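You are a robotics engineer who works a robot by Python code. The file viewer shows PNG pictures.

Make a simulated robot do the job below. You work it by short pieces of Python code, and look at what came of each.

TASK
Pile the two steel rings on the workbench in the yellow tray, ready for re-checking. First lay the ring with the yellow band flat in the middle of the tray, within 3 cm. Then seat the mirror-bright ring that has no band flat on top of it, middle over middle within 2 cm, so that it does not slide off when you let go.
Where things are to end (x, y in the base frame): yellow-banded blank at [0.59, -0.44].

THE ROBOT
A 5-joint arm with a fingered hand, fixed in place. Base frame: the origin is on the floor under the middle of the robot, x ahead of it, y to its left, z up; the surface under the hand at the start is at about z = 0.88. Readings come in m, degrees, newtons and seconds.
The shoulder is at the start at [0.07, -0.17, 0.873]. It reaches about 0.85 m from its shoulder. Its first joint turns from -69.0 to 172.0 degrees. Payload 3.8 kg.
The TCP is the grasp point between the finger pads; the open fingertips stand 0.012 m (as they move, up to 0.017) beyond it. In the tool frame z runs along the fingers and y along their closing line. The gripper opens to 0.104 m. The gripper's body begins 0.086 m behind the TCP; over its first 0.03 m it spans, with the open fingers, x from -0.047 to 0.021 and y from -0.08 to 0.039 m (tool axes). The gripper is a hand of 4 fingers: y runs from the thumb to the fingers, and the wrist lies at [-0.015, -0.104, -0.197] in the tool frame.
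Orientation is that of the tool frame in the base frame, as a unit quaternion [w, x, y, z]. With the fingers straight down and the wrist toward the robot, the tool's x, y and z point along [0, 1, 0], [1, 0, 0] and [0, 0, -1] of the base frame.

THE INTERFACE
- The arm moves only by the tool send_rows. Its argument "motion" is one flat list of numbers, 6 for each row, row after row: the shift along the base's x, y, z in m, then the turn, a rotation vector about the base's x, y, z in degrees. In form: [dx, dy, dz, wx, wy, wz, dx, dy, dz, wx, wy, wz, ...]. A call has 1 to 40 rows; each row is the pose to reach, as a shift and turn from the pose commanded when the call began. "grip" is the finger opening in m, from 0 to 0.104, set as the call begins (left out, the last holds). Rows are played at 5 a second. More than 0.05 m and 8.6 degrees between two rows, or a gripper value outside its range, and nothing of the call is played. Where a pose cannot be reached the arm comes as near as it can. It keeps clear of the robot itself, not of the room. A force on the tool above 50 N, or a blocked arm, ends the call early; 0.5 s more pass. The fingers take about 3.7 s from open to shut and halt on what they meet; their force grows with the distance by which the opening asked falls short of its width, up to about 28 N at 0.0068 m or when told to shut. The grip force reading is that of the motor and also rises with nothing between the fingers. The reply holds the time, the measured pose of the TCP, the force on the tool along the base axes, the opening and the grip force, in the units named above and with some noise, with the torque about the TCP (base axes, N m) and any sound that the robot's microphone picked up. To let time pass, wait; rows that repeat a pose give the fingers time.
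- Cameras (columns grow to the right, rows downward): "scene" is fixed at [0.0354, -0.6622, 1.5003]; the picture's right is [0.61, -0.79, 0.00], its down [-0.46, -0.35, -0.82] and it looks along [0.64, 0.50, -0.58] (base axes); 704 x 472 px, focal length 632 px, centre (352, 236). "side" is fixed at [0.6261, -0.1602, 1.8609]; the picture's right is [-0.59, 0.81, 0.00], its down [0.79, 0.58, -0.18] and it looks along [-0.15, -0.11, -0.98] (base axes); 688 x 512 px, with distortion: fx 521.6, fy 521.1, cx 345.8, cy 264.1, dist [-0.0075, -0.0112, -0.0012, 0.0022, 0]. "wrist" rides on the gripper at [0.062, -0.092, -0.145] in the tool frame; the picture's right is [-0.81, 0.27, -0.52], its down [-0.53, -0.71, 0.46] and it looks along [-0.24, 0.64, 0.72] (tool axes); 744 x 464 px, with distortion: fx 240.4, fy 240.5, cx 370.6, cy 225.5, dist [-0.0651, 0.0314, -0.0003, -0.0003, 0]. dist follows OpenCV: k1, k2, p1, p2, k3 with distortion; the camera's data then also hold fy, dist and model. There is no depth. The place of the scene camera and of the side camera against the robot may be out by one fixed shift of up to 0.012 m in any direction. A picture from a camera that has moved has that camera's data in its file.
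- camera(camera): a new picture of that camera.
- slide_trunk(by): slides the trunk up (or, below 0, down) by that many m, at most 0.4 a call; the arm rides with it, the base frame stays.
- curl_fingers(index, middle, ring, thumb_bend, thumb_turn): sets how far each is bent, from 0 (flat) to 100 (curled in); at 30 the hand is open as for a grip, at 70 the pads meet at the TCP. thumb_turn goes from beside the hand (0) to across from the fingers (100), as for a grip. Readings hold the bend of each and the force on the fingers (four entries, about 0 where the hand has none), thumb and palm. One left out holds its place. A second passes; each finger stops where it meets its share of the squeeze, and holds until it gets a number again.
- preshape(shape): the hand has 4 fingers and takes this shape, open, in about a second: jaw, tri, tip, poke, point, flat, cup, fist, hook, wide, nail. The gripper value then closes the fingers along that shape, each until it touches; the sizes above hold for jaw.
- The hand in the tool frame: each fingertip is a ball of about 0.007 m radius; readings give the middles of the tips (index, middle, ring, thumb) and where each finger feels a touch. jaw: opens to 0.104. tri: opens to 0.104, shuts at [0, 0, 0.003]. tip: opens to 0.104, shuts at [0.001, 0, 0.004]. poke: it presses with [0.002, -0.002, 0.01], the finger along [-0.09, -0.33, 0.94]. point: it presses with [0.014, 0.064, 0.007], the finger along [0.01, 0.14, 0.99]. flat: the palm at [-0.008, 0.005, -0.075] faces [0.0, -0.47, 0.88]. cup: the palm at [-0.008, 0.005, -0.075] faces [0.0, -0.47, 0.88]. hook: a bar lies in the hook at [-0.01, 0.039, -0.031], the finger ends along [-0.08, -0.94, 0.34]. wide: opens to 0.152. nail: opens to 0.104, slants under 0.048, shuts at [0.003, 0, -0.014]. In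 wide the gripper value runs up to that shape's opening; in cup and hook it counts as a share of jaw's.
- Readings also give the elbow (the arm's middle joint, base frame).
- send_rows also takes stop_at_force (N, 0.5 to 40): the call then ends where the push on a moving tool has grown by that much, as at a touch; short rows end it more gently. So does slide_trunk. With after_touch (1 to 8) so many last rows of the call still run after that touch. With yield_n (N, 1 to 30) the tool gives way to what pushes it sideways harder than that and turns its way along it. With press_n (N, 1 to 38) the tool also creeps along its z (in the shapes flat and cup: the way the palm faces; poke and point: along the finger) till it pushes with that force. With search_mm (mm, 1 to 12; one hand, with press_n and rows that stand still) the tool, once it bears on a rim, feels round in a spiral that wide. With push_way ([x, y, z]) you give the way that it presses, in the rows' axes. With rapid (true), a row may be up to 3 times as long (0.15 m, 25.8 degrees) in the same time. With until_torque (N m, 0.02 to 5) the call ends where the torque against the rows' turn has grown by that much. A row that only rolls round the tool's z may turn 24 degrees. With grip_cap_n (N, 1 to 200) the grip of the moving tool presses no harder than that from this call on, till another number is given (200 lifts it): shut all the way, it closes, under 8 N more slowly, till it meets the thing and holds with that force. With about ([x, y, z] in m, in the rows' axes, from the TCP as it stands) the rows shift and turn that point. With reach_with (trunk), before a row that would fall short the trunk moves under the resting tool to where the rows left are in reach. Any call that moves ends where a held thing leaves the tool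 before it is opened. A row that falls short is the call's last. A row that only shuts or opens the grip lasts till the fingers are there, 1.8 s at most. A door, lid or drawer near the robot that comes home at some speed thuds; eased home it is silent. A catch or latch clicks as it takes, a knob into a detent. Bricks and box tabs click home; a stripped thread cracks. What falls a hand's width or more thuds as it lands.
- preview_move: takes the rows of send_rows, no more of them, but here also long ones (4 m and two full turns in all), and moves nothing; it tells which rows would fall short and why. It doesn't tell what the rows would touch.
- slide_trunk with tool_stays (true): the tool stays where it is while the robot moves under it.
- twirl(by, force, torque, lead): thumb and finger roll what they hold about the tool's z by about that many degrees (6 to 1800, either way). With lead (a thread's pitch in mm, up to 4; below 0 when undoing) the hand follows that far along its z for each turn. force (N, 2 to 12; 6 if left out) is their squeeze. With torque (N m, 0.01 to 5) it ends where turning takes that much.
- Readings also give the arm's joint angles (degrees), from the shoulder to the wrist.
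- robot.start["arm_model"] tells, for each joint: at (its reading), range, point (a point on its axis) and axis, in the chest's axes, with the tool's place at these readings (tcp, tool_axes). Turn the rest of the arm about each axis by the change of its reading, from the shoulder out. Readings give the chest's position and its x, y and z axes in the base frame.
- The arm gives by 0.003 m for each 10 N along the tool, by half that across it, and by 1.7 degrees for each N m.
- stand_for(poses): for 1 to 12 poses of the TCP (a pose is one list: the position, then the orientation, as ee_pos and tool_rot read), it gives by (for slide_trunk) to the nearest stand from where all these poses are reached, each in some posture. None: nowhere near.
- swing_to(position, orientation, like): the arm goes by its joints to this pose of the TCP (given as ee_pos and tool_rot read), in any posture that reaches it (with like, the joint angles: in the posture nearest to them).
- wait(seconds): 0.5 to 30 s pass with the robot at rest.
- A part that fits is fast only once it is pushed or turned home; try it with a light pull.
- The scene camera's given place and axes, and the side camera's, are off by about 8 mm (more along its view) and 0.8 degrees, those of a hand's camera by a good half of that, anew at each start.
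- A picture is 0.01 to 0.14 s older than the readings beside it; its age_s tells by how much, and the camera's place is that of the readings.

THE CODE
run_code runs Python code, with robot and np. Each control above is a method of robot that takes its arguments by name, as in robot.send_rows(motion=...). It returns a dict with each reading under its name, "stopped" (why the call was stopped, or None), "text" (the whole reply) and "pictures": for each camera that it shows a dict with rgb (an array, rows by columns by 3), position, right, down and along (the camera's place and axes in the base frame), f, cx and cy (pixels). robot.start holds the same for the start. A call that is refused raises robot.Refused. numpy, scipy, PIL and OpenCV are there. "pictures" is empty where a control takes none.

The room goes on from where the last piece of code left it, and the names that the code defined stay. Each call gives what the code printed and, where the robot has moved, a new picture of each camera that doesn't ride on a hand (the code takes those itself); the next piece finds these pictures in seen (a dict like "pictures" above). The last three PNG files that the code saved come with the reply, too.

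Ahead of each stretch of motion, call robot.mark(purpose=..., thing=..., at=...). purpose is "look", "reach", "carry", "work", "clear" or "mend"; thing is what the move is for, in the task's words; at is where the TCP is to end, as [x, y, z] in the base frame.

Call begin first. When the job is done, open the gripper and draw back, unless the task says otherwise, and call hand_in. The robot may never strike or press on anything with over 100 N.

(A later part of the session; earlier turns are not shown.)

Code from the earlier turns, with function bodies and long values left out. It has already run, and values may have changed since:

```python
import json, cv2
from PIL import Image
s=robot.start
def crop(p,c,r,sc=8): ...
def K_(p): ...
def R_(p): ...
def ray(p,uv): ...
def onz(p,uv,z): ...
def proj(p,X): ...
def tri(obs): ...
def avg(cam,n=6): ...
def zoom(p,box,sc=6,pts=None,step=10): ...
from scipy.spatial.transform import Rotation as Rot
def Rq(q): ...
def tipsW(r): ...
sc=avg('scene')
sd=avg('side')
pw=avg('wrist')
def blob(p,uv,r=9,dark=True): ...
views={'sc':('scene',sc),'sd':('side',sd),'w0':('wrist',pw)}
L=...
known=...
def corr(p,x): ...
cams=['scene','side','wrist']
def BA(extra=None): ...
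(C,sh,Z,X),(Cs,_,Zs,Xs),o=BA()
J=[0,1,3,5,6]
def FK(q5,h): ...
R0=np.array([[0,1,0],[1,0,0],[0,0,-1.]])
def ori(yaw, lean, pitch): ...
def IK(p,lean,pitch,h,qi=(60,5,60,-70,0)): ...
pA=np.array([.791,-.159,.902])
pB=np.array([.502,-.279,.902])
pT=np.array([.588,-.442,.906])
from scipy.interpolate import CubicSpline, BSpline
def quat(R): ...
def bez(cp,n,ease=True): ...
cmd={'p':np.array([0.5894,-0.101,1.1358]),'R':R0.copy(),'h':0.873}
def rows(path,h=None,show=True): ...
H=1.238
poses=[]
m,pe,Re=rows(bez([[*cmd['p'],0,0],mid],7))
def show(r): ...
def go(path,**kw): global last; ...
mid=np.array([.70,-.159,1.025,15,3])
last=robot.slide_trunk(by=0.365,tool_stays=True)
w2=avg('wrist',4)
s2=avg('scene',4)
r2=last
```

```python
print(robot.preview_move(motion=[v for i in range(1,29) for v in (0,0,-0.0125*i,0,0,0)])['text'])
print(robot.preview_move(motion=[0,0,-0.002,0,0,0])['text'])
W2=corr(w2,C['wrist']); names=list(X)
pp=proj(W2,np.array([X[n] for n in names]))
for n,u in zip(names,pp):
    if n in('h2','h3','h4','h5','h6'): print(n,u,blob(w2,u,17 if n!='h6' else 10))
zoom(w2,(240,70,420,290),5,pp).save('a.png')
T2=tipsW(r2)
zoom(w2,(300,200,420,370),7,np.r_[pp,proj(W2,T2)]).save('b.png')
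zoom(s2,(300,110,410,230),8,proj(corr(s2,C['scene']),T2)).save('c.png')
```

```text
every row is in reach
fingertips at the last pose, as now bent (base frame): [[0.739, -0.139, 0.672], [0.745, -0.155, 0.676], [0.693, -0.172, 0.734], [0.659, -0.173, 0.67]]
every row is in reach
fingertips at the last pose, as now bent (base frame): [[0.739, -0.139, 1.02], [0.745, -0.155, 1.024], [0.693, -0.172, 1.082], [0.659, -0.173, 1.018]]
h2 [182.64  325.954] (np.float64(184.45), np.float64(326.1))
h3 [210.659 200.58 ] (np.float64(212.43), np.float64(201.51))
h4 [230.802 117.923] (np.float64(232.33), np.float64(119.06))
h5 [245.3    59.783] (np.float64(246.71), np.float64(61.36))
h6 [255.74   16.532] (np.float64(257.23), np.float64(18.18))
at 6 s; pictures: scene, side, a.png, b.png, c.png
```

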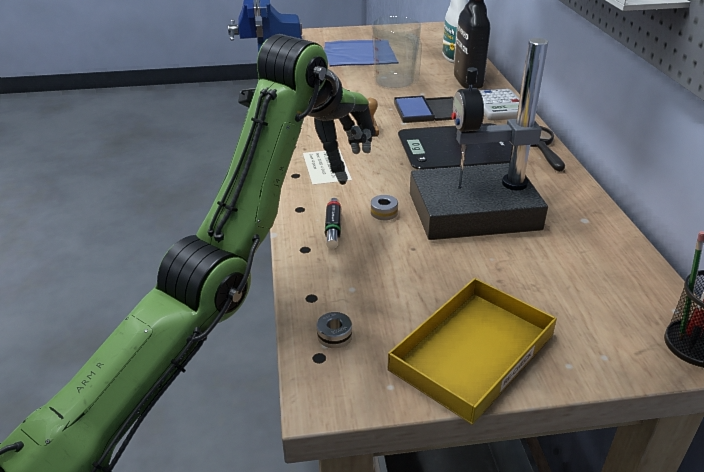

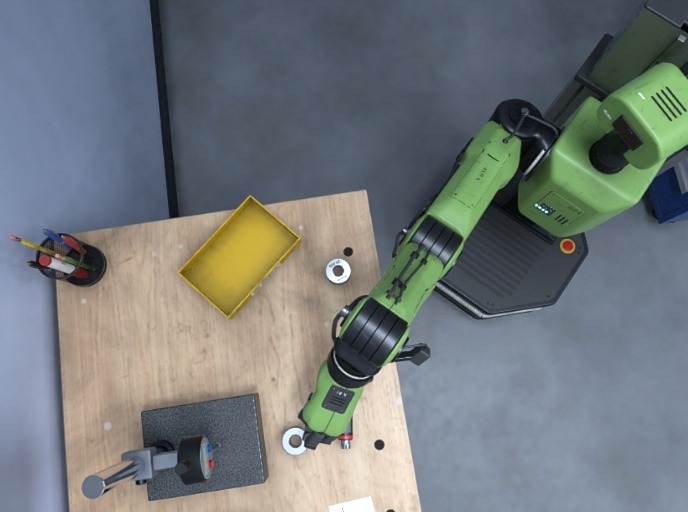

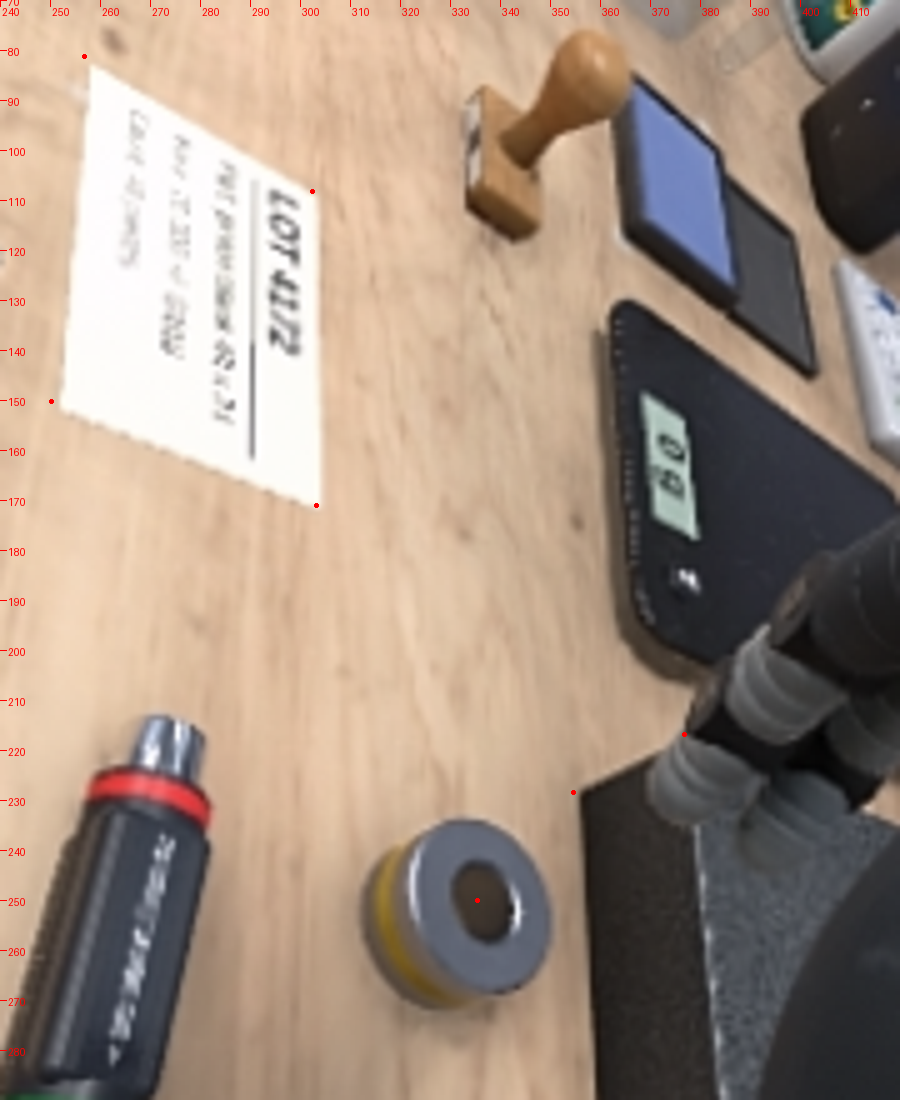

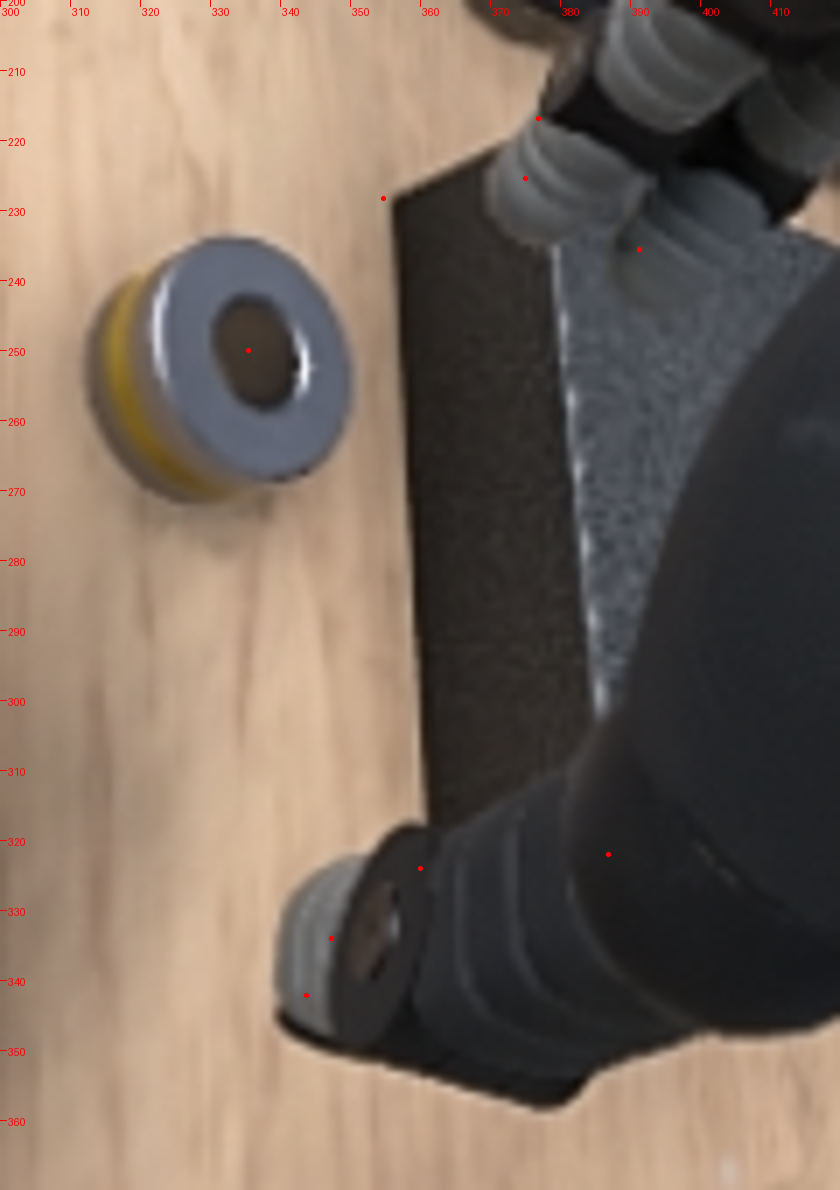

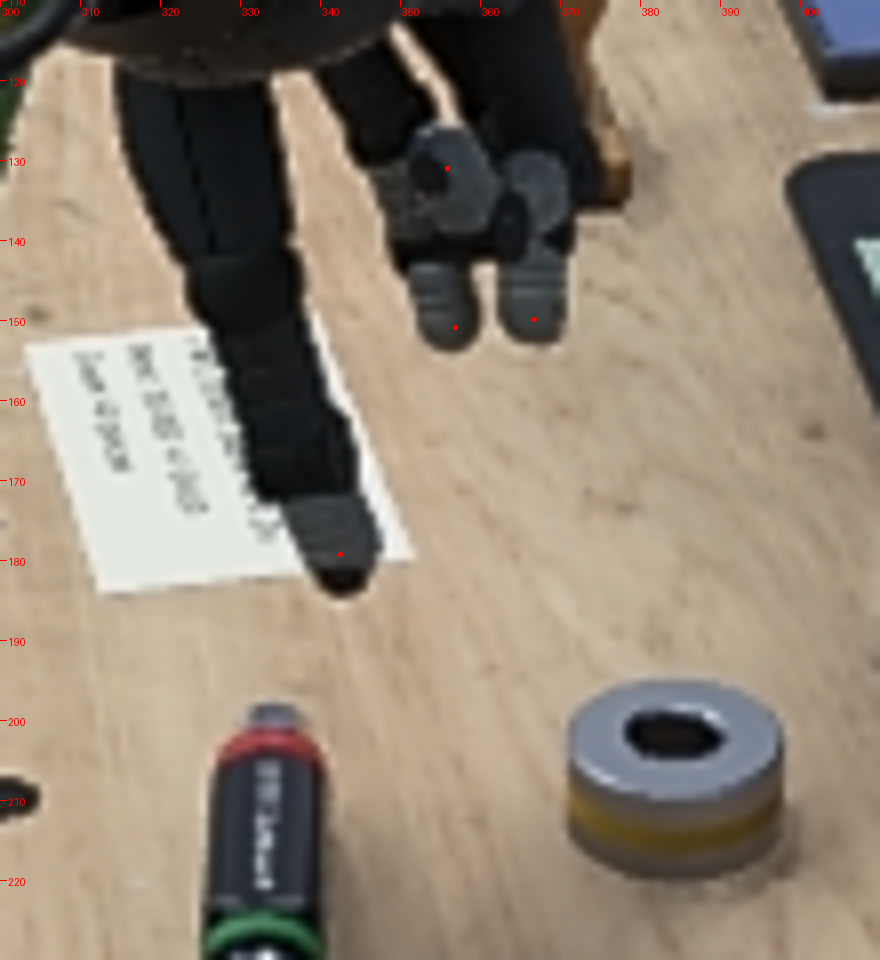

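```python
views['w2']=('wrist',w2)
for n,u in {'h2':(184.45,326.1),'h3':(212.43,201.51),'h4':(232.33,119.06),'h5':(246.71,61.36),'h6':(257.23,18.18),'p1':(252,152),'p2':(304.4,171.8),'p3':(258.2,82.8),'p4':(303.6,108.8),'g2b':(355.9,228.6),'A':(336.4,250.4)}.items(): L[n][1]['w2']=u
known+=[('sc',T2[0],(356,149.7),1.2),('sc',T2[1],(366.5,148.8),1.2),('sc',T2[2],(356,130.5),1.5),('sc',T2[3],(342.6,179.3),1.2),('w2',T2[0],(377.5,226.7),2),('w2',T2[1],(394.5,237),2.5),('w2',T2[3],(350,334.5),3)]
(C,sh,Z,X),(Cs,_,Zs,Xs),o=BA()
print(o.cost,len(o.fun),np.abs(o.fun).max())
np.set_printoptions(precision=4)
for c in cams: print(c,C[c][:3],np.degrees(C[c][3:]))
print(Z,Zs)
for n in ('A','B','g1t','g2t'): print(n,X[n],Xs[n])
print('tray',np.mean([X['tr%d'%i] for i in (1,2,3,4)],0))
print([round(float(np.linalg.norm(X['h%d'%i]-X['h%d'%(i+1)])),4) for i in range(6)])
def circ(c,r,z,n=36):
    a=np.linspace(0,2*np.pi,n,endpoint=False);return np.c_[c[0]+r*np.cos(a),c[1]+r*np.sin(a),np.full(n,z)]
def ov(p,cam,ptsW,ctr,r=26,s_=9):
    V=corr(p,C[cam]);u,v=proj(V,ctr)[0].astype(int)
    return zoom(p,(u-r,v-r,u+r,v+r),s_,None if ptsW is None else proj(V,ptsW))
def grid(ims,nc):
    w_=max(i.width for i in ims);h_=max(i.height for i in ims);o=Image.new('RGB',(w_*nc,h_*-(-len(ims)//nc)))
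    for i,m in enumerate(ims): o.paste(m,((i%nc)*w_,(i//nc)*h_))
    return o
cA=np.r_[circ(X['A'],.024,X['A'][2]),circ(X['A'],.024,Z['t'])];cB=np.r_[circ(X['B'],.024,X['B'][2]),circ(X['B'],.024,Z['t'])]
grid([ov(sc,'scene',cA,X['A']),ov(sd,'side',cA,X['A']),ov(w2,'wrist',cA,X['A']),ov(sc,'scene',cB,X['B']),ov(sd,'side',cB,X['B']),ov(pw,'wrist',cB,X['B'])],3).save('a.png')
```

```text
23.584840011610773 231 2.7734274281015567
scene [-0.0008  0.0141 -0.0157] [-0.2958  0.5947  0.7458]
side [-0.005  -0.0056 -0.0021] [-0.067  -0.1267  0.3919]
wrist [-0.0014 -0.0004  0.0083] [-0.1494 -0.2544 -0.1724]
{'t': np.float64(0.8817695344733564), 'g': np.float64(0.9317214459582682), 'r': np.float64(0.9130656389575478)} {'t': np.float64(0.0014150891948385032), 'g': np.float64(0.0015131462093838568), 'r': np.float64(0.0014987380960675772)}
A [ 0.7928 -0.1594  0.9042] [0.0013 0.0008 0.0016]
B [ 0.501  -0.2782  0.9041] [0.0013 0.0014 0.0015]
g1t [ 0.7673 -0.2654  0.9317] [0.0015 0.0011 0.0015]
g2t [ 0.8733 -0.1615  0.9316] [0.0016 0.0011 0.0015]
tray [ 0.5868 -0.4438  0.9131]
[0.1198, 0.1198, 0.1203, 0.1199, 0.1202, 0.1202]
at 6 s; pictures: a.png
```

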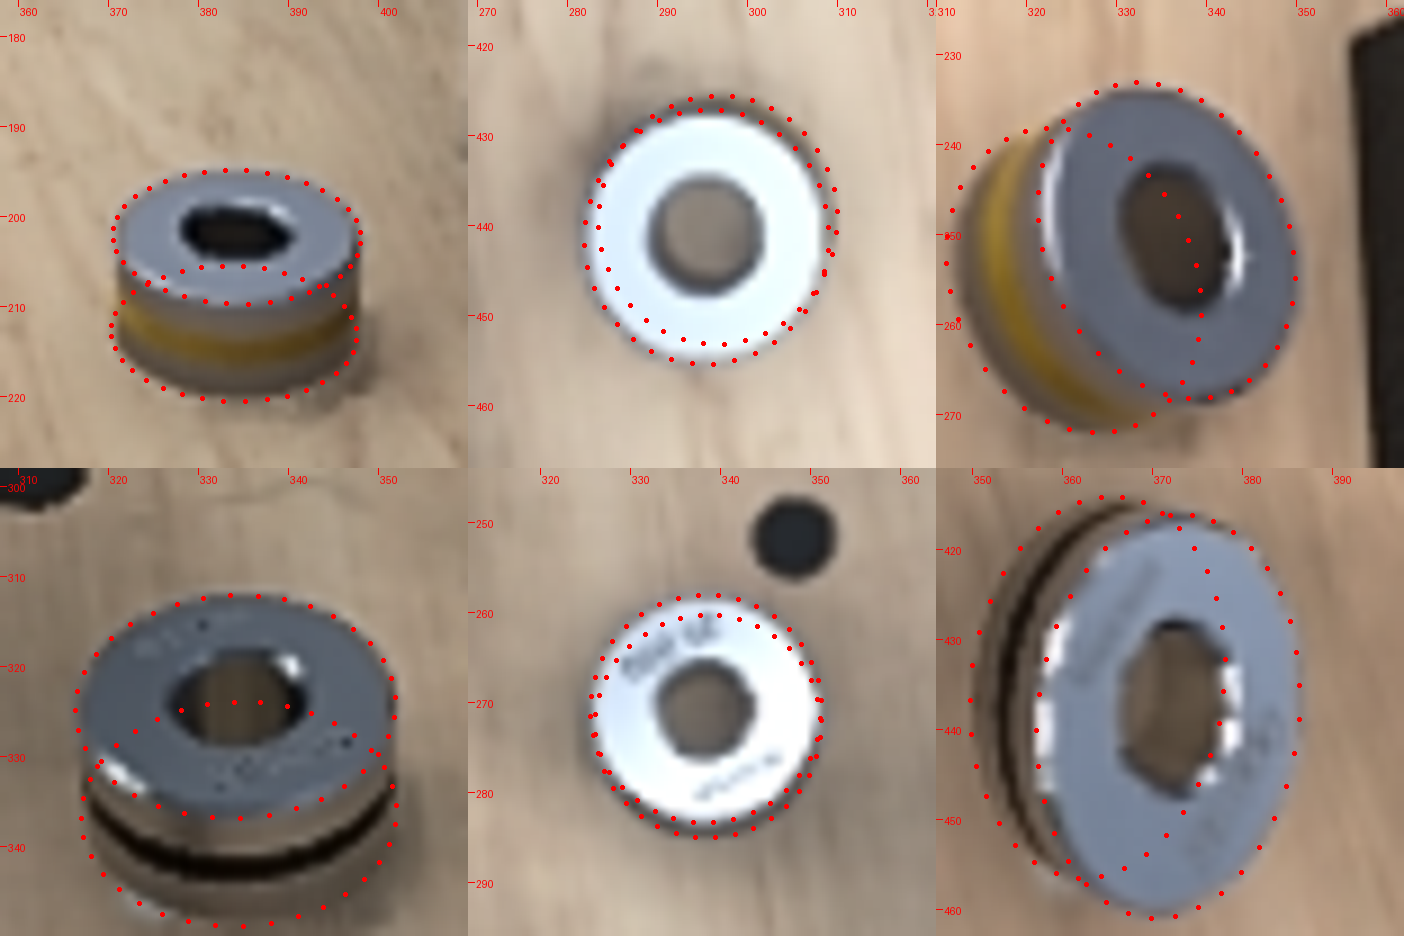

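```python
robot.mark(purpose='reach',thing='ring with the yellow band',at=[0.793,-0.159,0.898])
last=robot.slide_trunk(by=0.35,tool_stays=True); print(last['text'])
```

```text
time: 8.7
ee_pos: [0.6996, -0.1585, 1.0237]
tool_rot: [0.12, 0.584, 0.801, -0.053]
wrist_force: [0.5, 0.1, 0.4]
wrist_torque: [-0.01, 0.02, 0.03]
grip_width: 0.0721
grip_force: 0.1
shape: tri
bend: [43.0, 42.0, 95.0, 42.0, 99.0]
finger forces: [0.1, 0.0, 0.0, 0.0, 0.1, 0.0]
fingertips: [[0.0081, 0.0431, 0.004], [-0.0088, 0.0437, 0.0039], [-0.0246, -0.0072, -0.055], [0.0005, -0.0444, 0.0027]]
joint angles: [102.0, -0.9, 0.0, 44.0, 0.0, -103.4, -21.9]
elbow: [0.3965, -0.1621, 0.9964]
out of reach, approached as far as the arm can: row 1
trunk travel left (down, up): [-0.347, 0.593]
chest position: [0.0006, 0.0004, 0.8944]
chest axes: [[1.0, 0.0, -0.0001], [0.0, 1.0, 0.0001], [0.0001, -0.0001, 1.0]]
at 9 s; pictures: scene, side
```

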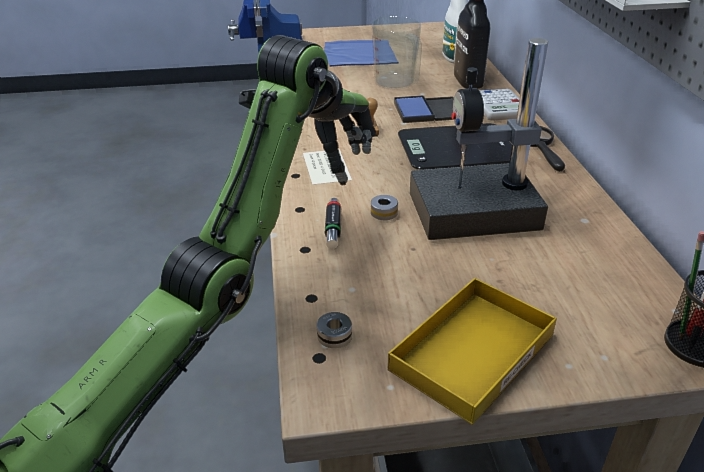

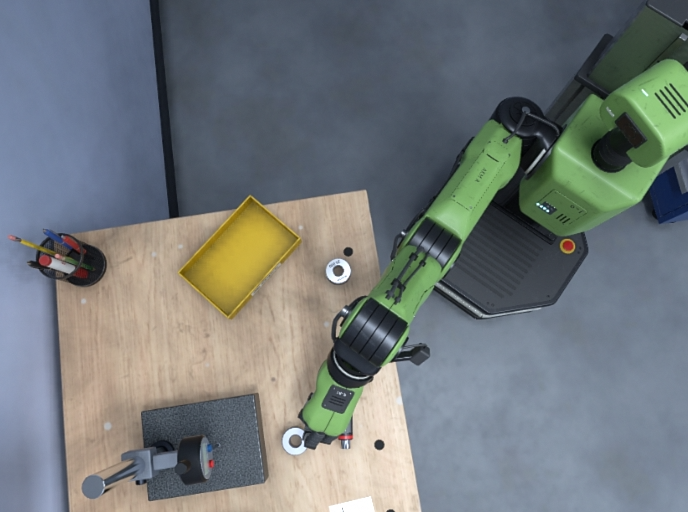

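```python
def sync(r):
    cmd['p']=np.array(r['ee_pos']);cmd['R']=Rq(r['tool_rot']).as_matrix();cmd['h']=r['chest position'][2]+0.0008
def cmdtips():
    t=robot.preview_move(motion=[0,0,0,0,0,0])['text'];return t,np.array(json.loads(t.split('(base frame): ')[1].split('\n')[0]))
gA=np.array([.7928,-.1594,.8975])
robot.mark(purpose='reach',thing='ring with the yellow band',at=[*map(float,gA)])
last=robot.slide_trunk(by=0.21); print(last['text'])
sync(last)
t,tp=cmdtips();print(t,(tp-tipsW(last)).mean(0))
assert abs(cmd['h']-1.105)<0.02
cmd['p']=cmd['p']+(tp-tipsW(last)).mean(0)
go(bez([[*cmd['p'],15,3],[.785,-.159,1.03,15,3],[gA[0],gA[1],.928,15,3]],13))
w3=avg('wrist',3);s3=avg('scene',3);d3=avg('side',3);r3=last
T3=tipsW(last);print(T3)
grid([ov(w3,'wrist',np.r_[cA,T3],X['A'],80,5),ov(s3,'scene',np.r_[cA,T3],X['A'],57,7)],2).save('a.png')
```

```text
time: 11.8
ee_pos: [0.6994, -0.1601, 1.2323]
tool_rot: [0.12, 0.584, 0.801, -0.053]
wrist_force: [-0.8, -0.6, 0.0]
wrist_torque: [0.0, -0.05, 0.0]
grip_width: 0.0721
grip_force: 0.0
shape: tri
bend: [43.0, 42.0, 95.0, 42.0, 99.0]
finger forces: [0.1, 0.0, 0.0, 0.0, 0.0, 0.0]
fingertips: [[0.0081, 0.0431, 0.004], [-0.0088, 0.0437, 0.0039], [-0.0246, -0.0072, -0.055], [0.0005, -0.0444, 0.0027]]
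joint angles: [102.0, -0.9, 0.0, 43.9, 0.0, -103.4, -21.9]
elbow: [0.3961, -0.1658, 1.2021]
trunk travel left (down, up): [-0.557, 0.383]
chest position: [0.0005, -0.0001, 1.1033]
chest axes: [[1.0, 0.0, -0.0001], [0.0, 1.0, 0.0002], [0.0001, -0.0002, 1.0]]
every row is in reach
fingertips at the last pose, as now bent (base frame): [[0.739, -0.139, 1.23], [0.745, -0.155, 1.235], [0.693, -0.172, 1.293], [0.659, -0.174, 1.228]] [0.0009 0.0006 0.0014]
max step 0.036908114512095865 0.3956395045340709
time: 14.9
ee_pos: [0.7921, -0.1589, 0.9282]
tool_rot: [0.121, 0.58, 0.804, -0.054]
wrist_force: [0.0, 0.7, -0.1]
wrist_torque: [-0.05, -0.04, -0.02]
grip_width: 0.0721
grip_force: 0.1
shape: tri
bend: [43.0, 42.0, 95.0, 42.0, 99.0]
finger forces: [0.0, 0.1, 0.0, 0.1, 0.1, 0.1]
fingertips: [[0.0081, 0.0431, 0.004], [-0.0088, 0.0437, 0.0039], [-0.0246, -0.0072, -0.055], [0.0005, -0.0444, 0.0027]]
joint angles: [71.9, -0.8, 0.0, 42.4, 0.0, -72.0, -22.9]
elbow: [0.403, -0.1641, 1.0267]
joints allow a turn about the tool's z of: [0.0, 0.0]
trunk travel left (down, up): [-0.557, 0.383]
chest position: [0.0005, 0.0, 1.1033]
chest axes: [[1.0, 0.0, 0.0], [0.0, 1.0, 0.0001], [0.0, -0.0001, 1.0]]
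[[ 0.831  -0.1385  0.9246]
 [ 0.8366 -0.1538  0.929 ]
 [ 0.7854 -0.1713  0.9872]
 [ 0.7503 -0.1733  0.9231]]
at 15 s; pictures: scene, side, a.png
```

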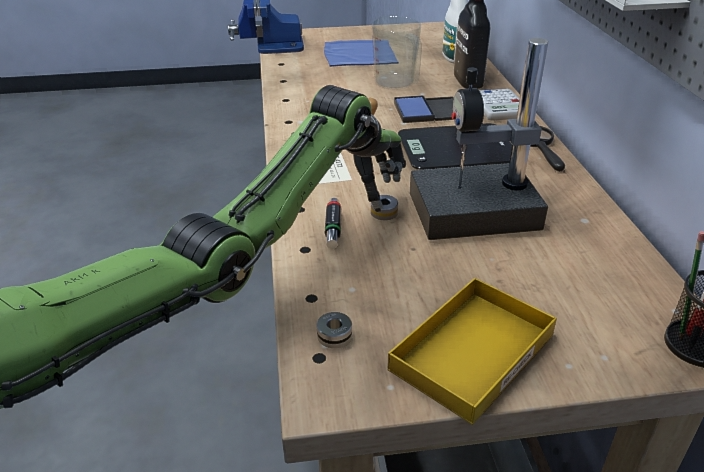

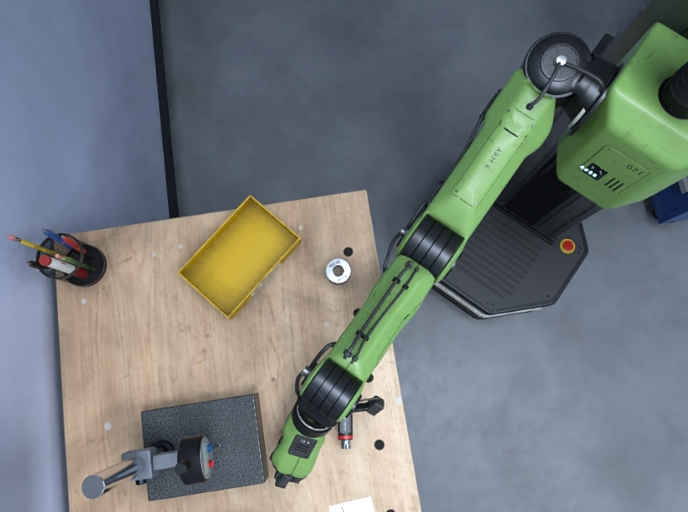

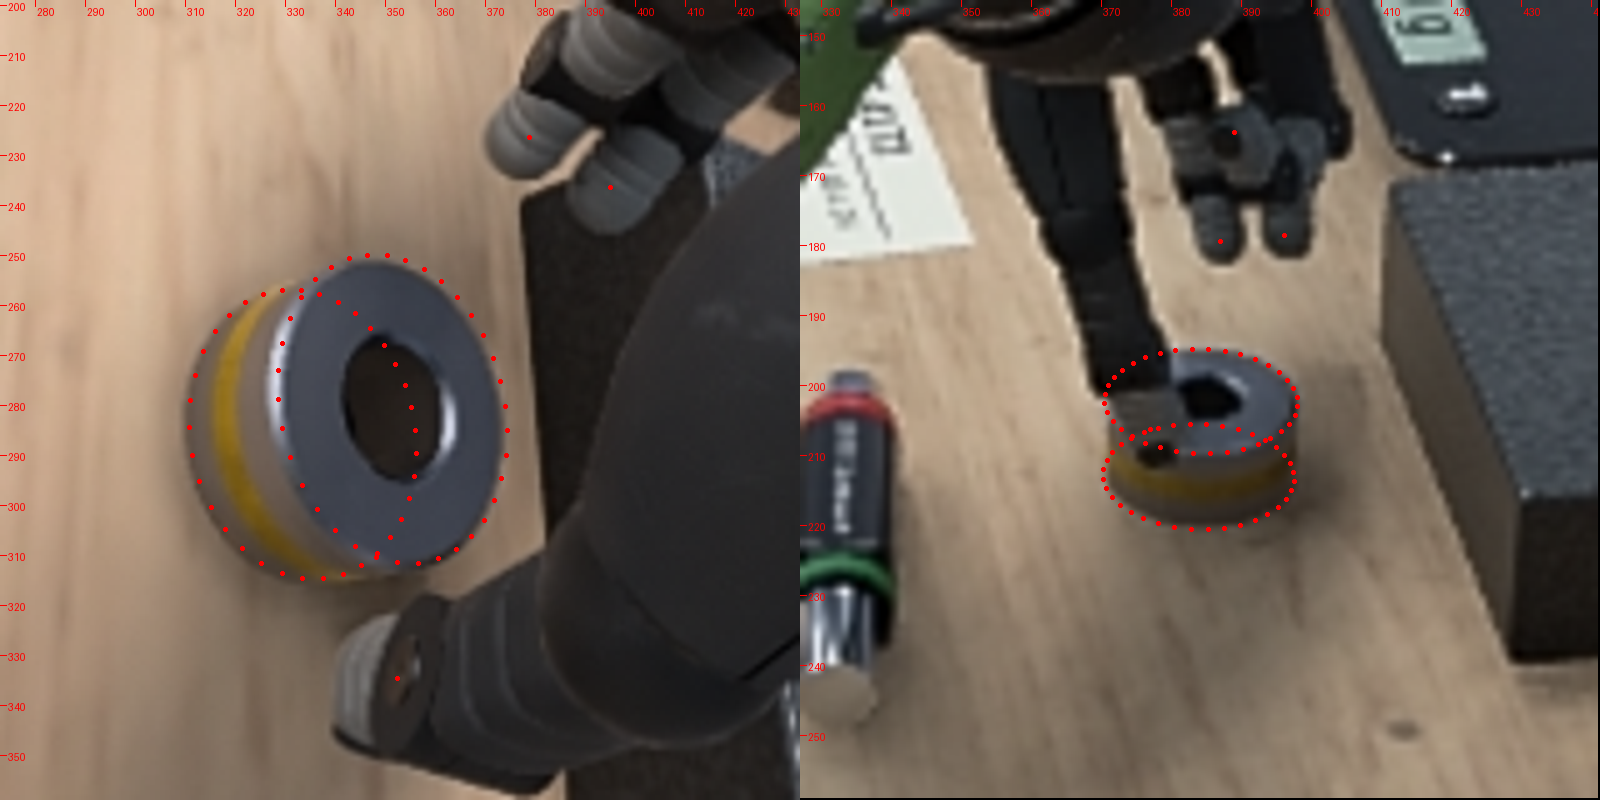

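```python
gA=np.array([.7930,-.1592,.897])
robot.mark(purpose='reach',thing='ring with the yellow band',at=[*map(float,gA)])
go(bez([[*cmd['p'],15,3],[*gA,15,3]],5,ease=False),stop_at_force=6)
print(tipsW(last))
if last['stopped'] is None:
    last=robot.send_rows(motion=[0]*6,grip=0.036); print(last['text']); print(tipsW(last))
w4=avg('wrist',2);s4=avg('scene',2);r4=last;T4=tipsW(last)
grid([ov(w4,'wrist',np.r_[cA,T4],X['A'],80,5),ov(s4,'scene',np.r_[cA,T4],X['A'],57,7)],2).save('a.png')
```

```text
max step 0.006200258059145809 0.008941367635926081
time: 16.5
ee_pos: [0.7932, -0.1597, 0.897]
tool_rot: [0.121, 0.579, 0.804, -0.055]
wrist_force: [-0.3, 0.2, 0.8]
wrist_torque: [-0.01, 0.0, 0.0]
grip_width: 0.0721
grip_force: 0.1
shape: tri
bend: [43.0, 42.0, 95.0, 42.0, 99.0]
finger forces: [0.0, 0.1, 0.0, 0.1, 0.0, 0.0]
fingertips: [[0.0081, 0.0431, 0.004], [-0.0088, 0.0437, 0.0039], [-0.0246, -0.0072, -0.055], [0.0005, -0.0444, 0.0027]]
joint angles: [69.2, -0.8, 0.0, 42.3, 0.0, -69.1, -23.0]
elbow: [0.3974, -0.1639, 1.0063]
joints allow a turn about the tool's z of: [0.0, 0.0]
trunk travel left (down, up): [-0.557, 0.383]
chest position: [0.0005, -0.0001, 1.1033]
chest axes: [[1.0, 0.0, -0.0001], [0.0, 1.0, 0.0002], [0.0001, -0.0002, 1.0]]
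[[ 0.832  -0.1393  0.8933]
 [ 0.8376 -0.1546  0.8978]
 [ 0.7866 -0.172   0.956 ]
 [ 0.7514 -0.1742  0.892 ]]
time: 18.0
ee_pos: [0.7934, -0.1597, 0.8974]
tool_rot: [0.121, 0.579, 0.804, -0.055]
wrist_force: [0.5, -0.2, -0.5]
mean force: [0.24, -0.21, 0.08]
wrist_torque: [0.03, 0.03, -0.03]
grip_width: 0.0362
grip_force: 7.7
shape: tri
bend: [54.0, 55.0, 99.0, 55.0, 100.0]
finger forces: [10.0, 9.3, 0.0, 0.0, 18.1, 0.0]
fingertips: [[0.009, 0.0272, 0.0045], [-0.0096, 0.0258, 0.0042], [-0.0254, -0.0071, -0.0609], [-0.0002, -0.0296, 0.0027]]
touch: [[0.0088, 0.0228, 0.0042], [-0.0069, 0.0219, 0.0035], -, [0.0012, -0.0241, 0.0029]]
joint angles: [69.2, -0.8, 0.0, 42.2, 0.0, -69.1, -22.9]
elbow: [0.3994, -0.1625, 1.0103]
joints allow a turn about the tool's z of: [0.0, 0.0]
trunk travel left (down, up): [-0.557, 0.383]
chest position: [0.0006, 0.0, 1.1033]
chest axes: [[1.0, 0.0, -0.0002], [0.0, 1.0, 0.0001], [0.0002, -0.0001, 1.0]]
[[ 0.817  -0.1437  0.8921]
 [ 0.8212 -0.1611  0.8972]
 [ 0.7863 -0.1714  0.9623]
 [ 0.7658 -0.1701  0.8933]]
at 18 s; pictures: scene, side, a.png
```

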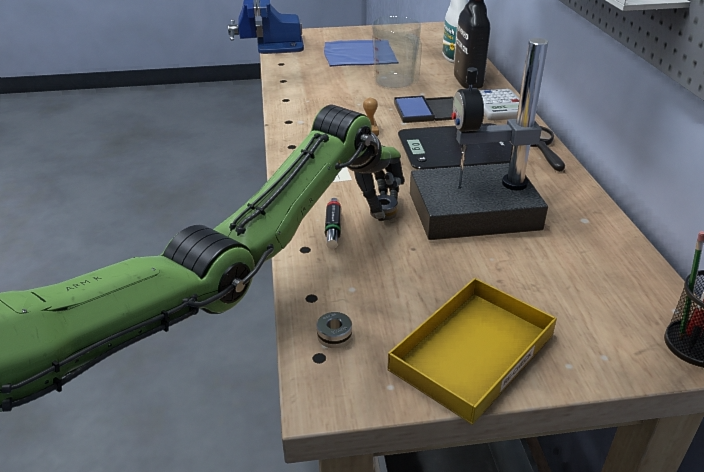

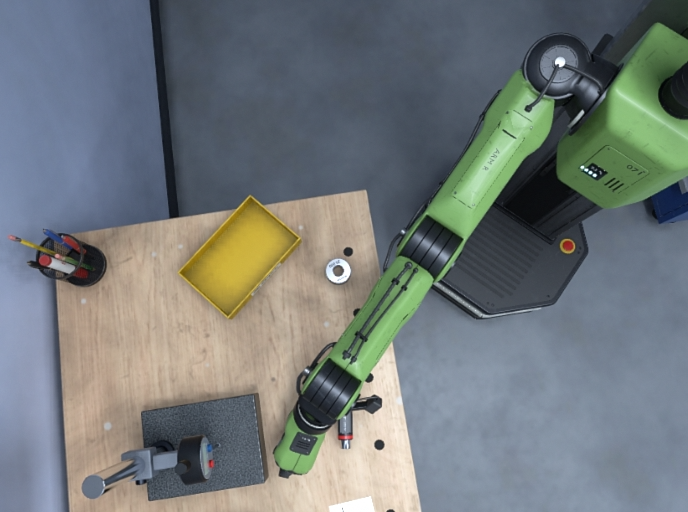

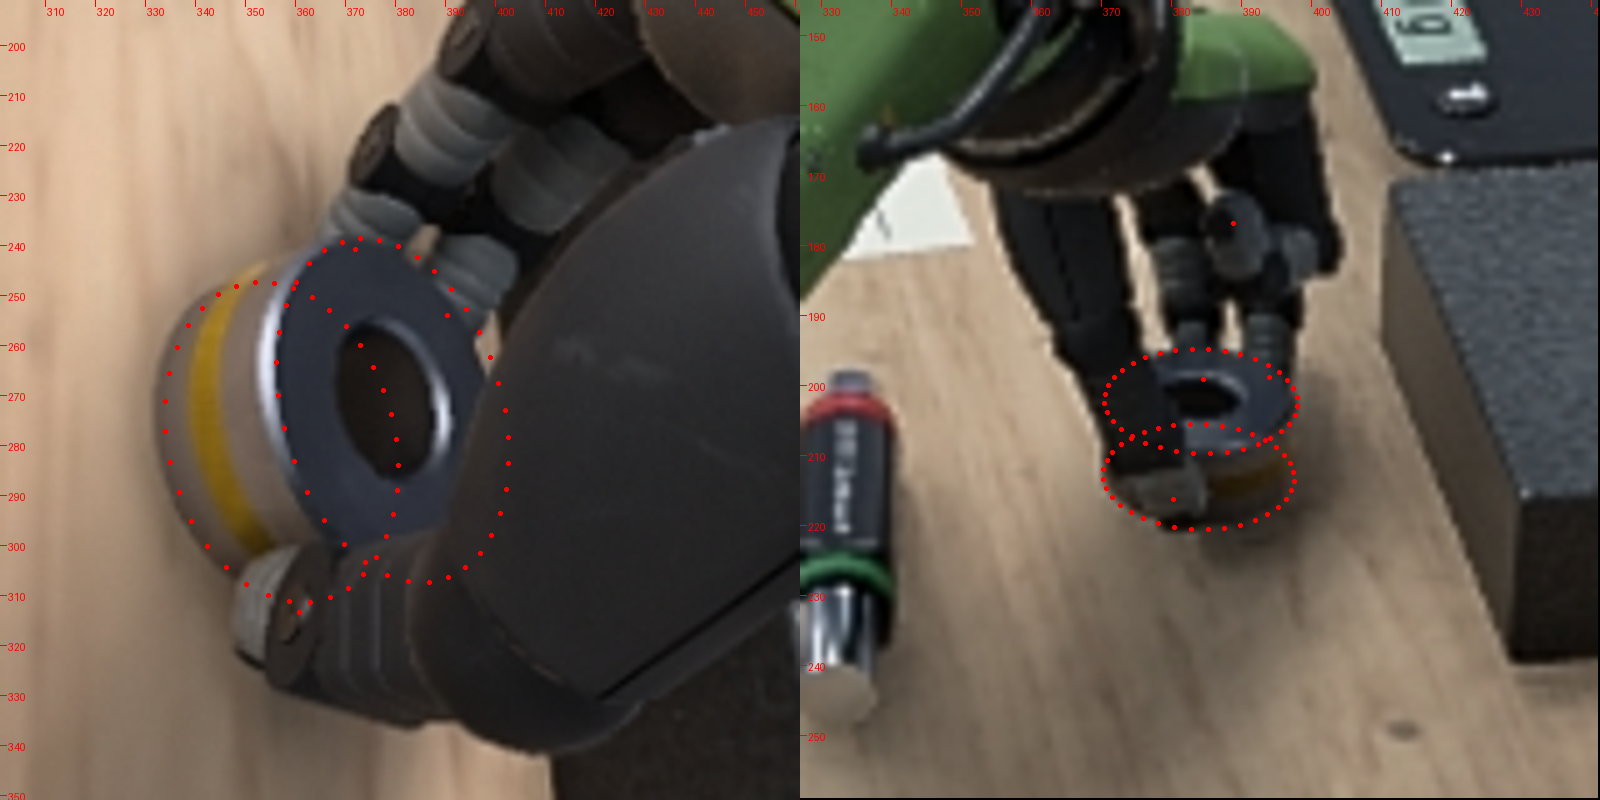

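```python
gT=np.array([.589,-.442,.900])
robot.mark(purpose='carry',thing='ring with the yellow band',at=[*map(float,gT)])
last=robot.slide_trunk(by=0.085); print(last['text'])
Rk=cmd['R'].copy();sync(last);cmd['R']=Rk
t,tp=cmdtips();dd=(tp-tipsW(last)).mean(0);print(dd);cmd['p']=cmd['p']+dd
w5=avg('wrist',2);s5=avg('scene',2);r5=last
dz=np.array(r5['ee_pos'])-r4['ee_pos']
grid([ov(w5,'wrist',cA+dz,X['A']+dz,80,5),ov(s5,'scene',cA+dz,X['A']+dz,57,7)],2).save('a.png')
path=bez([[*cmd['p'],15,3],[.70,-.22,.985,15,3],[.59,-.43,.99,15,3],[gT[0],gT[1],.96,15,3],[gT[0],gT[1],.912,15,3]],18)
m,_,_=rows(path);print(robot.preview_move(motion=m)['text'])
print(FK(IK(gT,15,3,cmd['h'])[0],cmd['h'])[2])
```

```text
time: 19.2
ee_pos: [0.7929, -0.1591, 0.9338]
tool_rot: [0.12, 0.579, 0.804, -0.055]
wrist_force: [0.6, -0.8, 0.0]
wrist_torque: [-0.01, 0.03, 0.03]
grip_width: 0.0338
grip_force: 0.1
shape: tri
bend: [56.0, 56.0, 96.0, 57.0, 100.0]
finger forces: [0.0, 0.0, 0.0, 0.0, 0.1, 0.0]
fingertips: [[0.0086, 0.0237, 0.004], [-0.0089, 0.0247, 0.0035], [-0.0246, -0.0069, -0.0559], [-0.0003, -0.0262, 0.0026]]
joint angles: [70.0, -0.8, 0.0, 42.8, 0.0, -70.4, -22.9]
elbow: [0.4013, -0.165, 1.039]
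trunk travel left (down, up): [-0.585, 0.355]
chest position: [0.0004, -0.0007, 1.1297]
chest axes: [[1.0, 0.0, -0.0014], [0.0, 1.0, 0.0006], [0.0014, -0.0006, 1.0]]
stopped: the held thing left the tool; the commanded pose is now the measured one
[-0.0004  0.      0.0011]
[ 0.79  -0.161  0.936 15.     3.   ] yaw 18.7 e 0.00 [ 69.  -1.  44. -71. -23.]
[ 0.782 -0.166  0.94  15.     3.   ] yaw 18.2 e 0.00 [ 68.  -0.  49. -74. -23.]
[ 0.771 -0.176  0.945 15.     3.   ] yaw 17.1 e 0.00 [ 66.   1.  55. -78. -22.]
[ 0.757 -0.189  0.951 15.     3.   ] yaw 15.5 e 0.00 [ 63.   2.  61. -82. -21.]
[ 0.741 -0.206  0.957 15.     3.   ] yaw 13.2 e 0.00 [ 61.   3.  67. -86. -20.]
[ 0.723 -0.226  0.963 15.     3.   ] yaw 10.3 e 0.00 [ 59.   5.  73. -90. -18.]
[ 0.705 -0.25   0.968 15.     3.   ] yaw 6.7 e 0.00 [ 57.   8.  79. -94. -16.]
[ 0.687 -0.275  0.971 15.     3.   ] yaw 2.5 e 0.00 [ 56.  11.  83. -97. -14.]
[ 0.669 -0.302  0.974 15.     3.   ] yaw -2.2 e 0.00 [  54.   14.   87. -100.  -11.]
[ 0.651 -0.329  0.975 15.     3.   ] yaw -7.3 e 0.00 [  53.   17.   90. -102.   -7.]
[ 0.635 -0.356  0.974 15.     3.   ] yaw -12.5 e 0.00 [  51.   20.   92. -104.   -4.]
[ 0.62  -0.382  0.971 15.     3.   ] yaw -17.7 e 0.00 [  50.   24.   93. -105.    0.]
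[ 0.607 -0.405  0.965 15.     3.   ] yaw -22.6 e 0.00 [  48.   27.   93. -105.    4.]
[ 0.597 -0.425  0.955 15.     3.   ] yaw -26.8 e 0.00 [  46.   29.   93. -105.    7.]
[ 0.591 -0.437  0.94  15.     3.   ] yaw -29.6 e 0.00 [  44.   30.   93. -103.   10.]
[ 0.589 -0.441  0.925 15.     3.   ] yaw -30.5 e 0.00 [  42.   31.   92. -102.   12.]
[ 0.589 -0.442  0.915 15.     3.   ] yaw -30.6 e 0.00 [  41.   31.   92. -101.   12.]
[ 0.589 -0.442  0.912 15.     3.   ] yaw -30.7 e 0.00 [  41.   31.   92. -100.   13.]
max step 0.03234061999399972 5.238449223200291
every row is in reach
fingertips at the last pose, as now bent (base frame): [[0.613, -0.448, 0.908], [0.605, -0.463, 0.912], [0.575, -0.445, 0.972], [0.566, -0.429, 0.908]]
[array([ 0.07  , -0.1003,  1.1306]), array([ 0.07  , -0.1695,  1.1306]), array([ 0.2777, -0.342 ,  0.9227]), array([ 0.509 , -0.3523,  1.0887]), array([ 0.5336, -0.38  ,  1.048 ])]
at 19 s; pictures: scene, side, a.png
```

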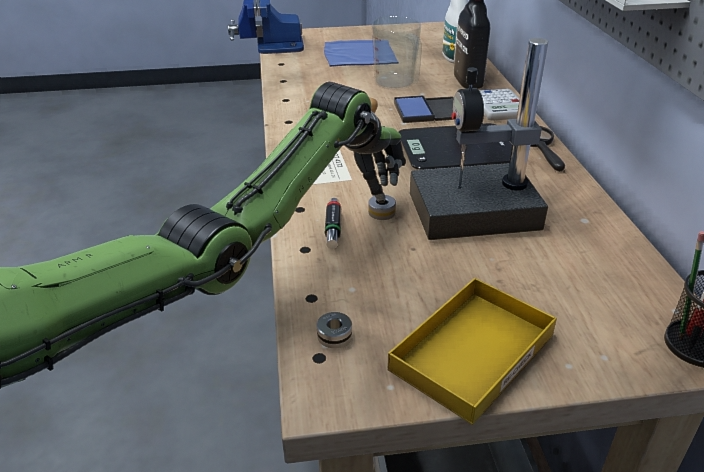

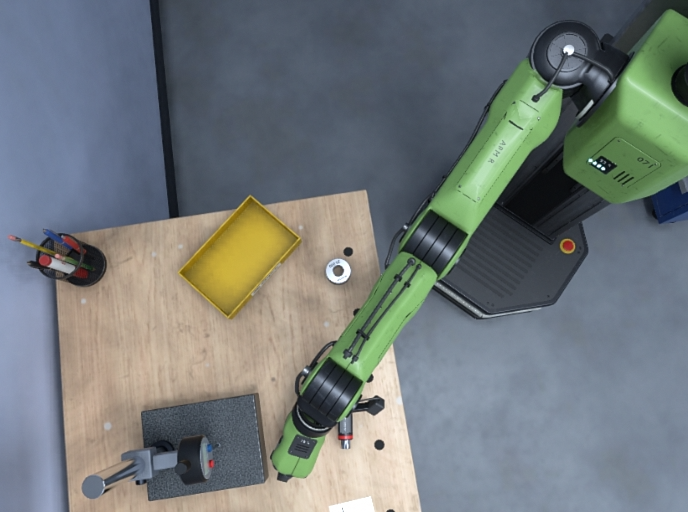

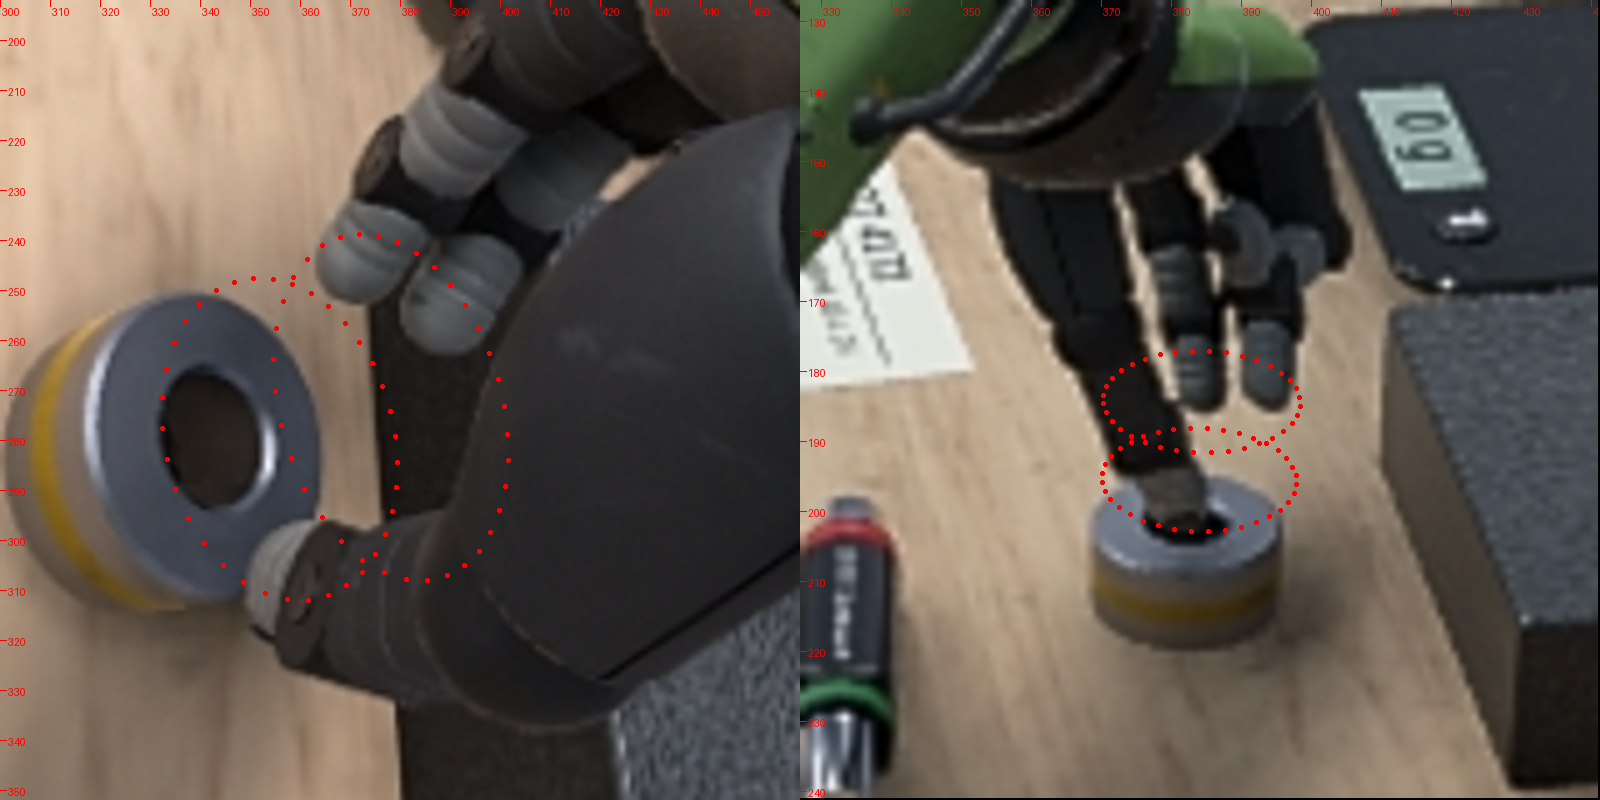

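```python
from scipy import ndimage as ni
from scipy.optimize import minimize
def fitring(p,cam,c0,ztop,rad=.0237,rin=None,span=.006):
    V=corr(p,C[cam]);g=ni.gaussian_filter(p['rgb'].astype(float),(0.7,0.7,0))
    f=(g[...,2]-g[...,0])/(g.sum(2)+30)
    def sc_(c):
        a=proj(V,circ(c,rad-.0009,ztop,72));b=proj(V,circ(c,rad+.0009,ztop,72))
        va=ni.map_coordinates(f,[a[:,1]-.5,a[:,0]-.5],order=1);vb=ni.map_coordinates(f,[b[:,1]-.5,b[:,0]-.5],order=1)
        return -np.sqrt(np.clip(va-vb,0,None)).mean()
    gs=[np.array(c0[:2])+[i,j] for i in np.arange(-span,span+1e-6,.001) for j in np.arange(-span,span+1e-6,.001)]
    b=min(gs,key=sc_);o=minimize(sc_,b,method='Nelder-Mead',options={'initial_simplex':[b,b+[.0005,0],b+[0,.0005]],'xatol':1e-5})
    return o.x,o.fun
w5=avg('wrist',3);s5=avg('scene',3);d5=avg('side',3)
for p,c in ((w2,'wrist'),(w3,'wrist'),(w4,'wrist'),(w5,'wrist'),(sc,'scene'),(s5,'scene')): print(c,fitring(p,c,X['A'],.9035))
A2=fitring(w5,'wrist',X['A'],.9035)[0]
c2=np.r_[circ(A2,.024,.9035),circ(A2,.024,.882)]
def toolpts(r,P_): return np.array(r['ee_pos'])+Rq(r['tool_rot']).apply(np.array(P_))
kn=[[-.015,.055,-.04],[-.024,.064,-.036],[-.006,.064,-.036]]
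grid([ov(w5,'wrist',c2,X['A'],60,6),ov(s3,'scene',toolpts(r3,kn),np.array(r3['ee_pos']),45,8),ov(d3,'side',toolpts(r3,kn),np.array(r3['ee_pos']),45,8),ov(w3,'wrist',toolpts(r3,kn),toolpts(r3,kn)[0],45,8)],2).save('a.png')
```

```text
wrist (array([ 0.7921, -0.1598]), np.float64(-0.22840404193324845))
wrist (array([ 0.7911, -0.1589]), np.float64(-0.2791292932298097))
wrist (array([ 0.791 , -0.1569]), np.float64(-0.15655322579791772))
wrist (array([ 0.7911, -0.1557]), np.float64(-0.2589314416634641))
scene (array([ 0.7919, -0.16  ]), np.float64(-0.1788397859650376))
scene (array([ 0.7906, -0.1562]), np.float64(-0.1639603090234982))
at 19 s; pictures: a.png
```

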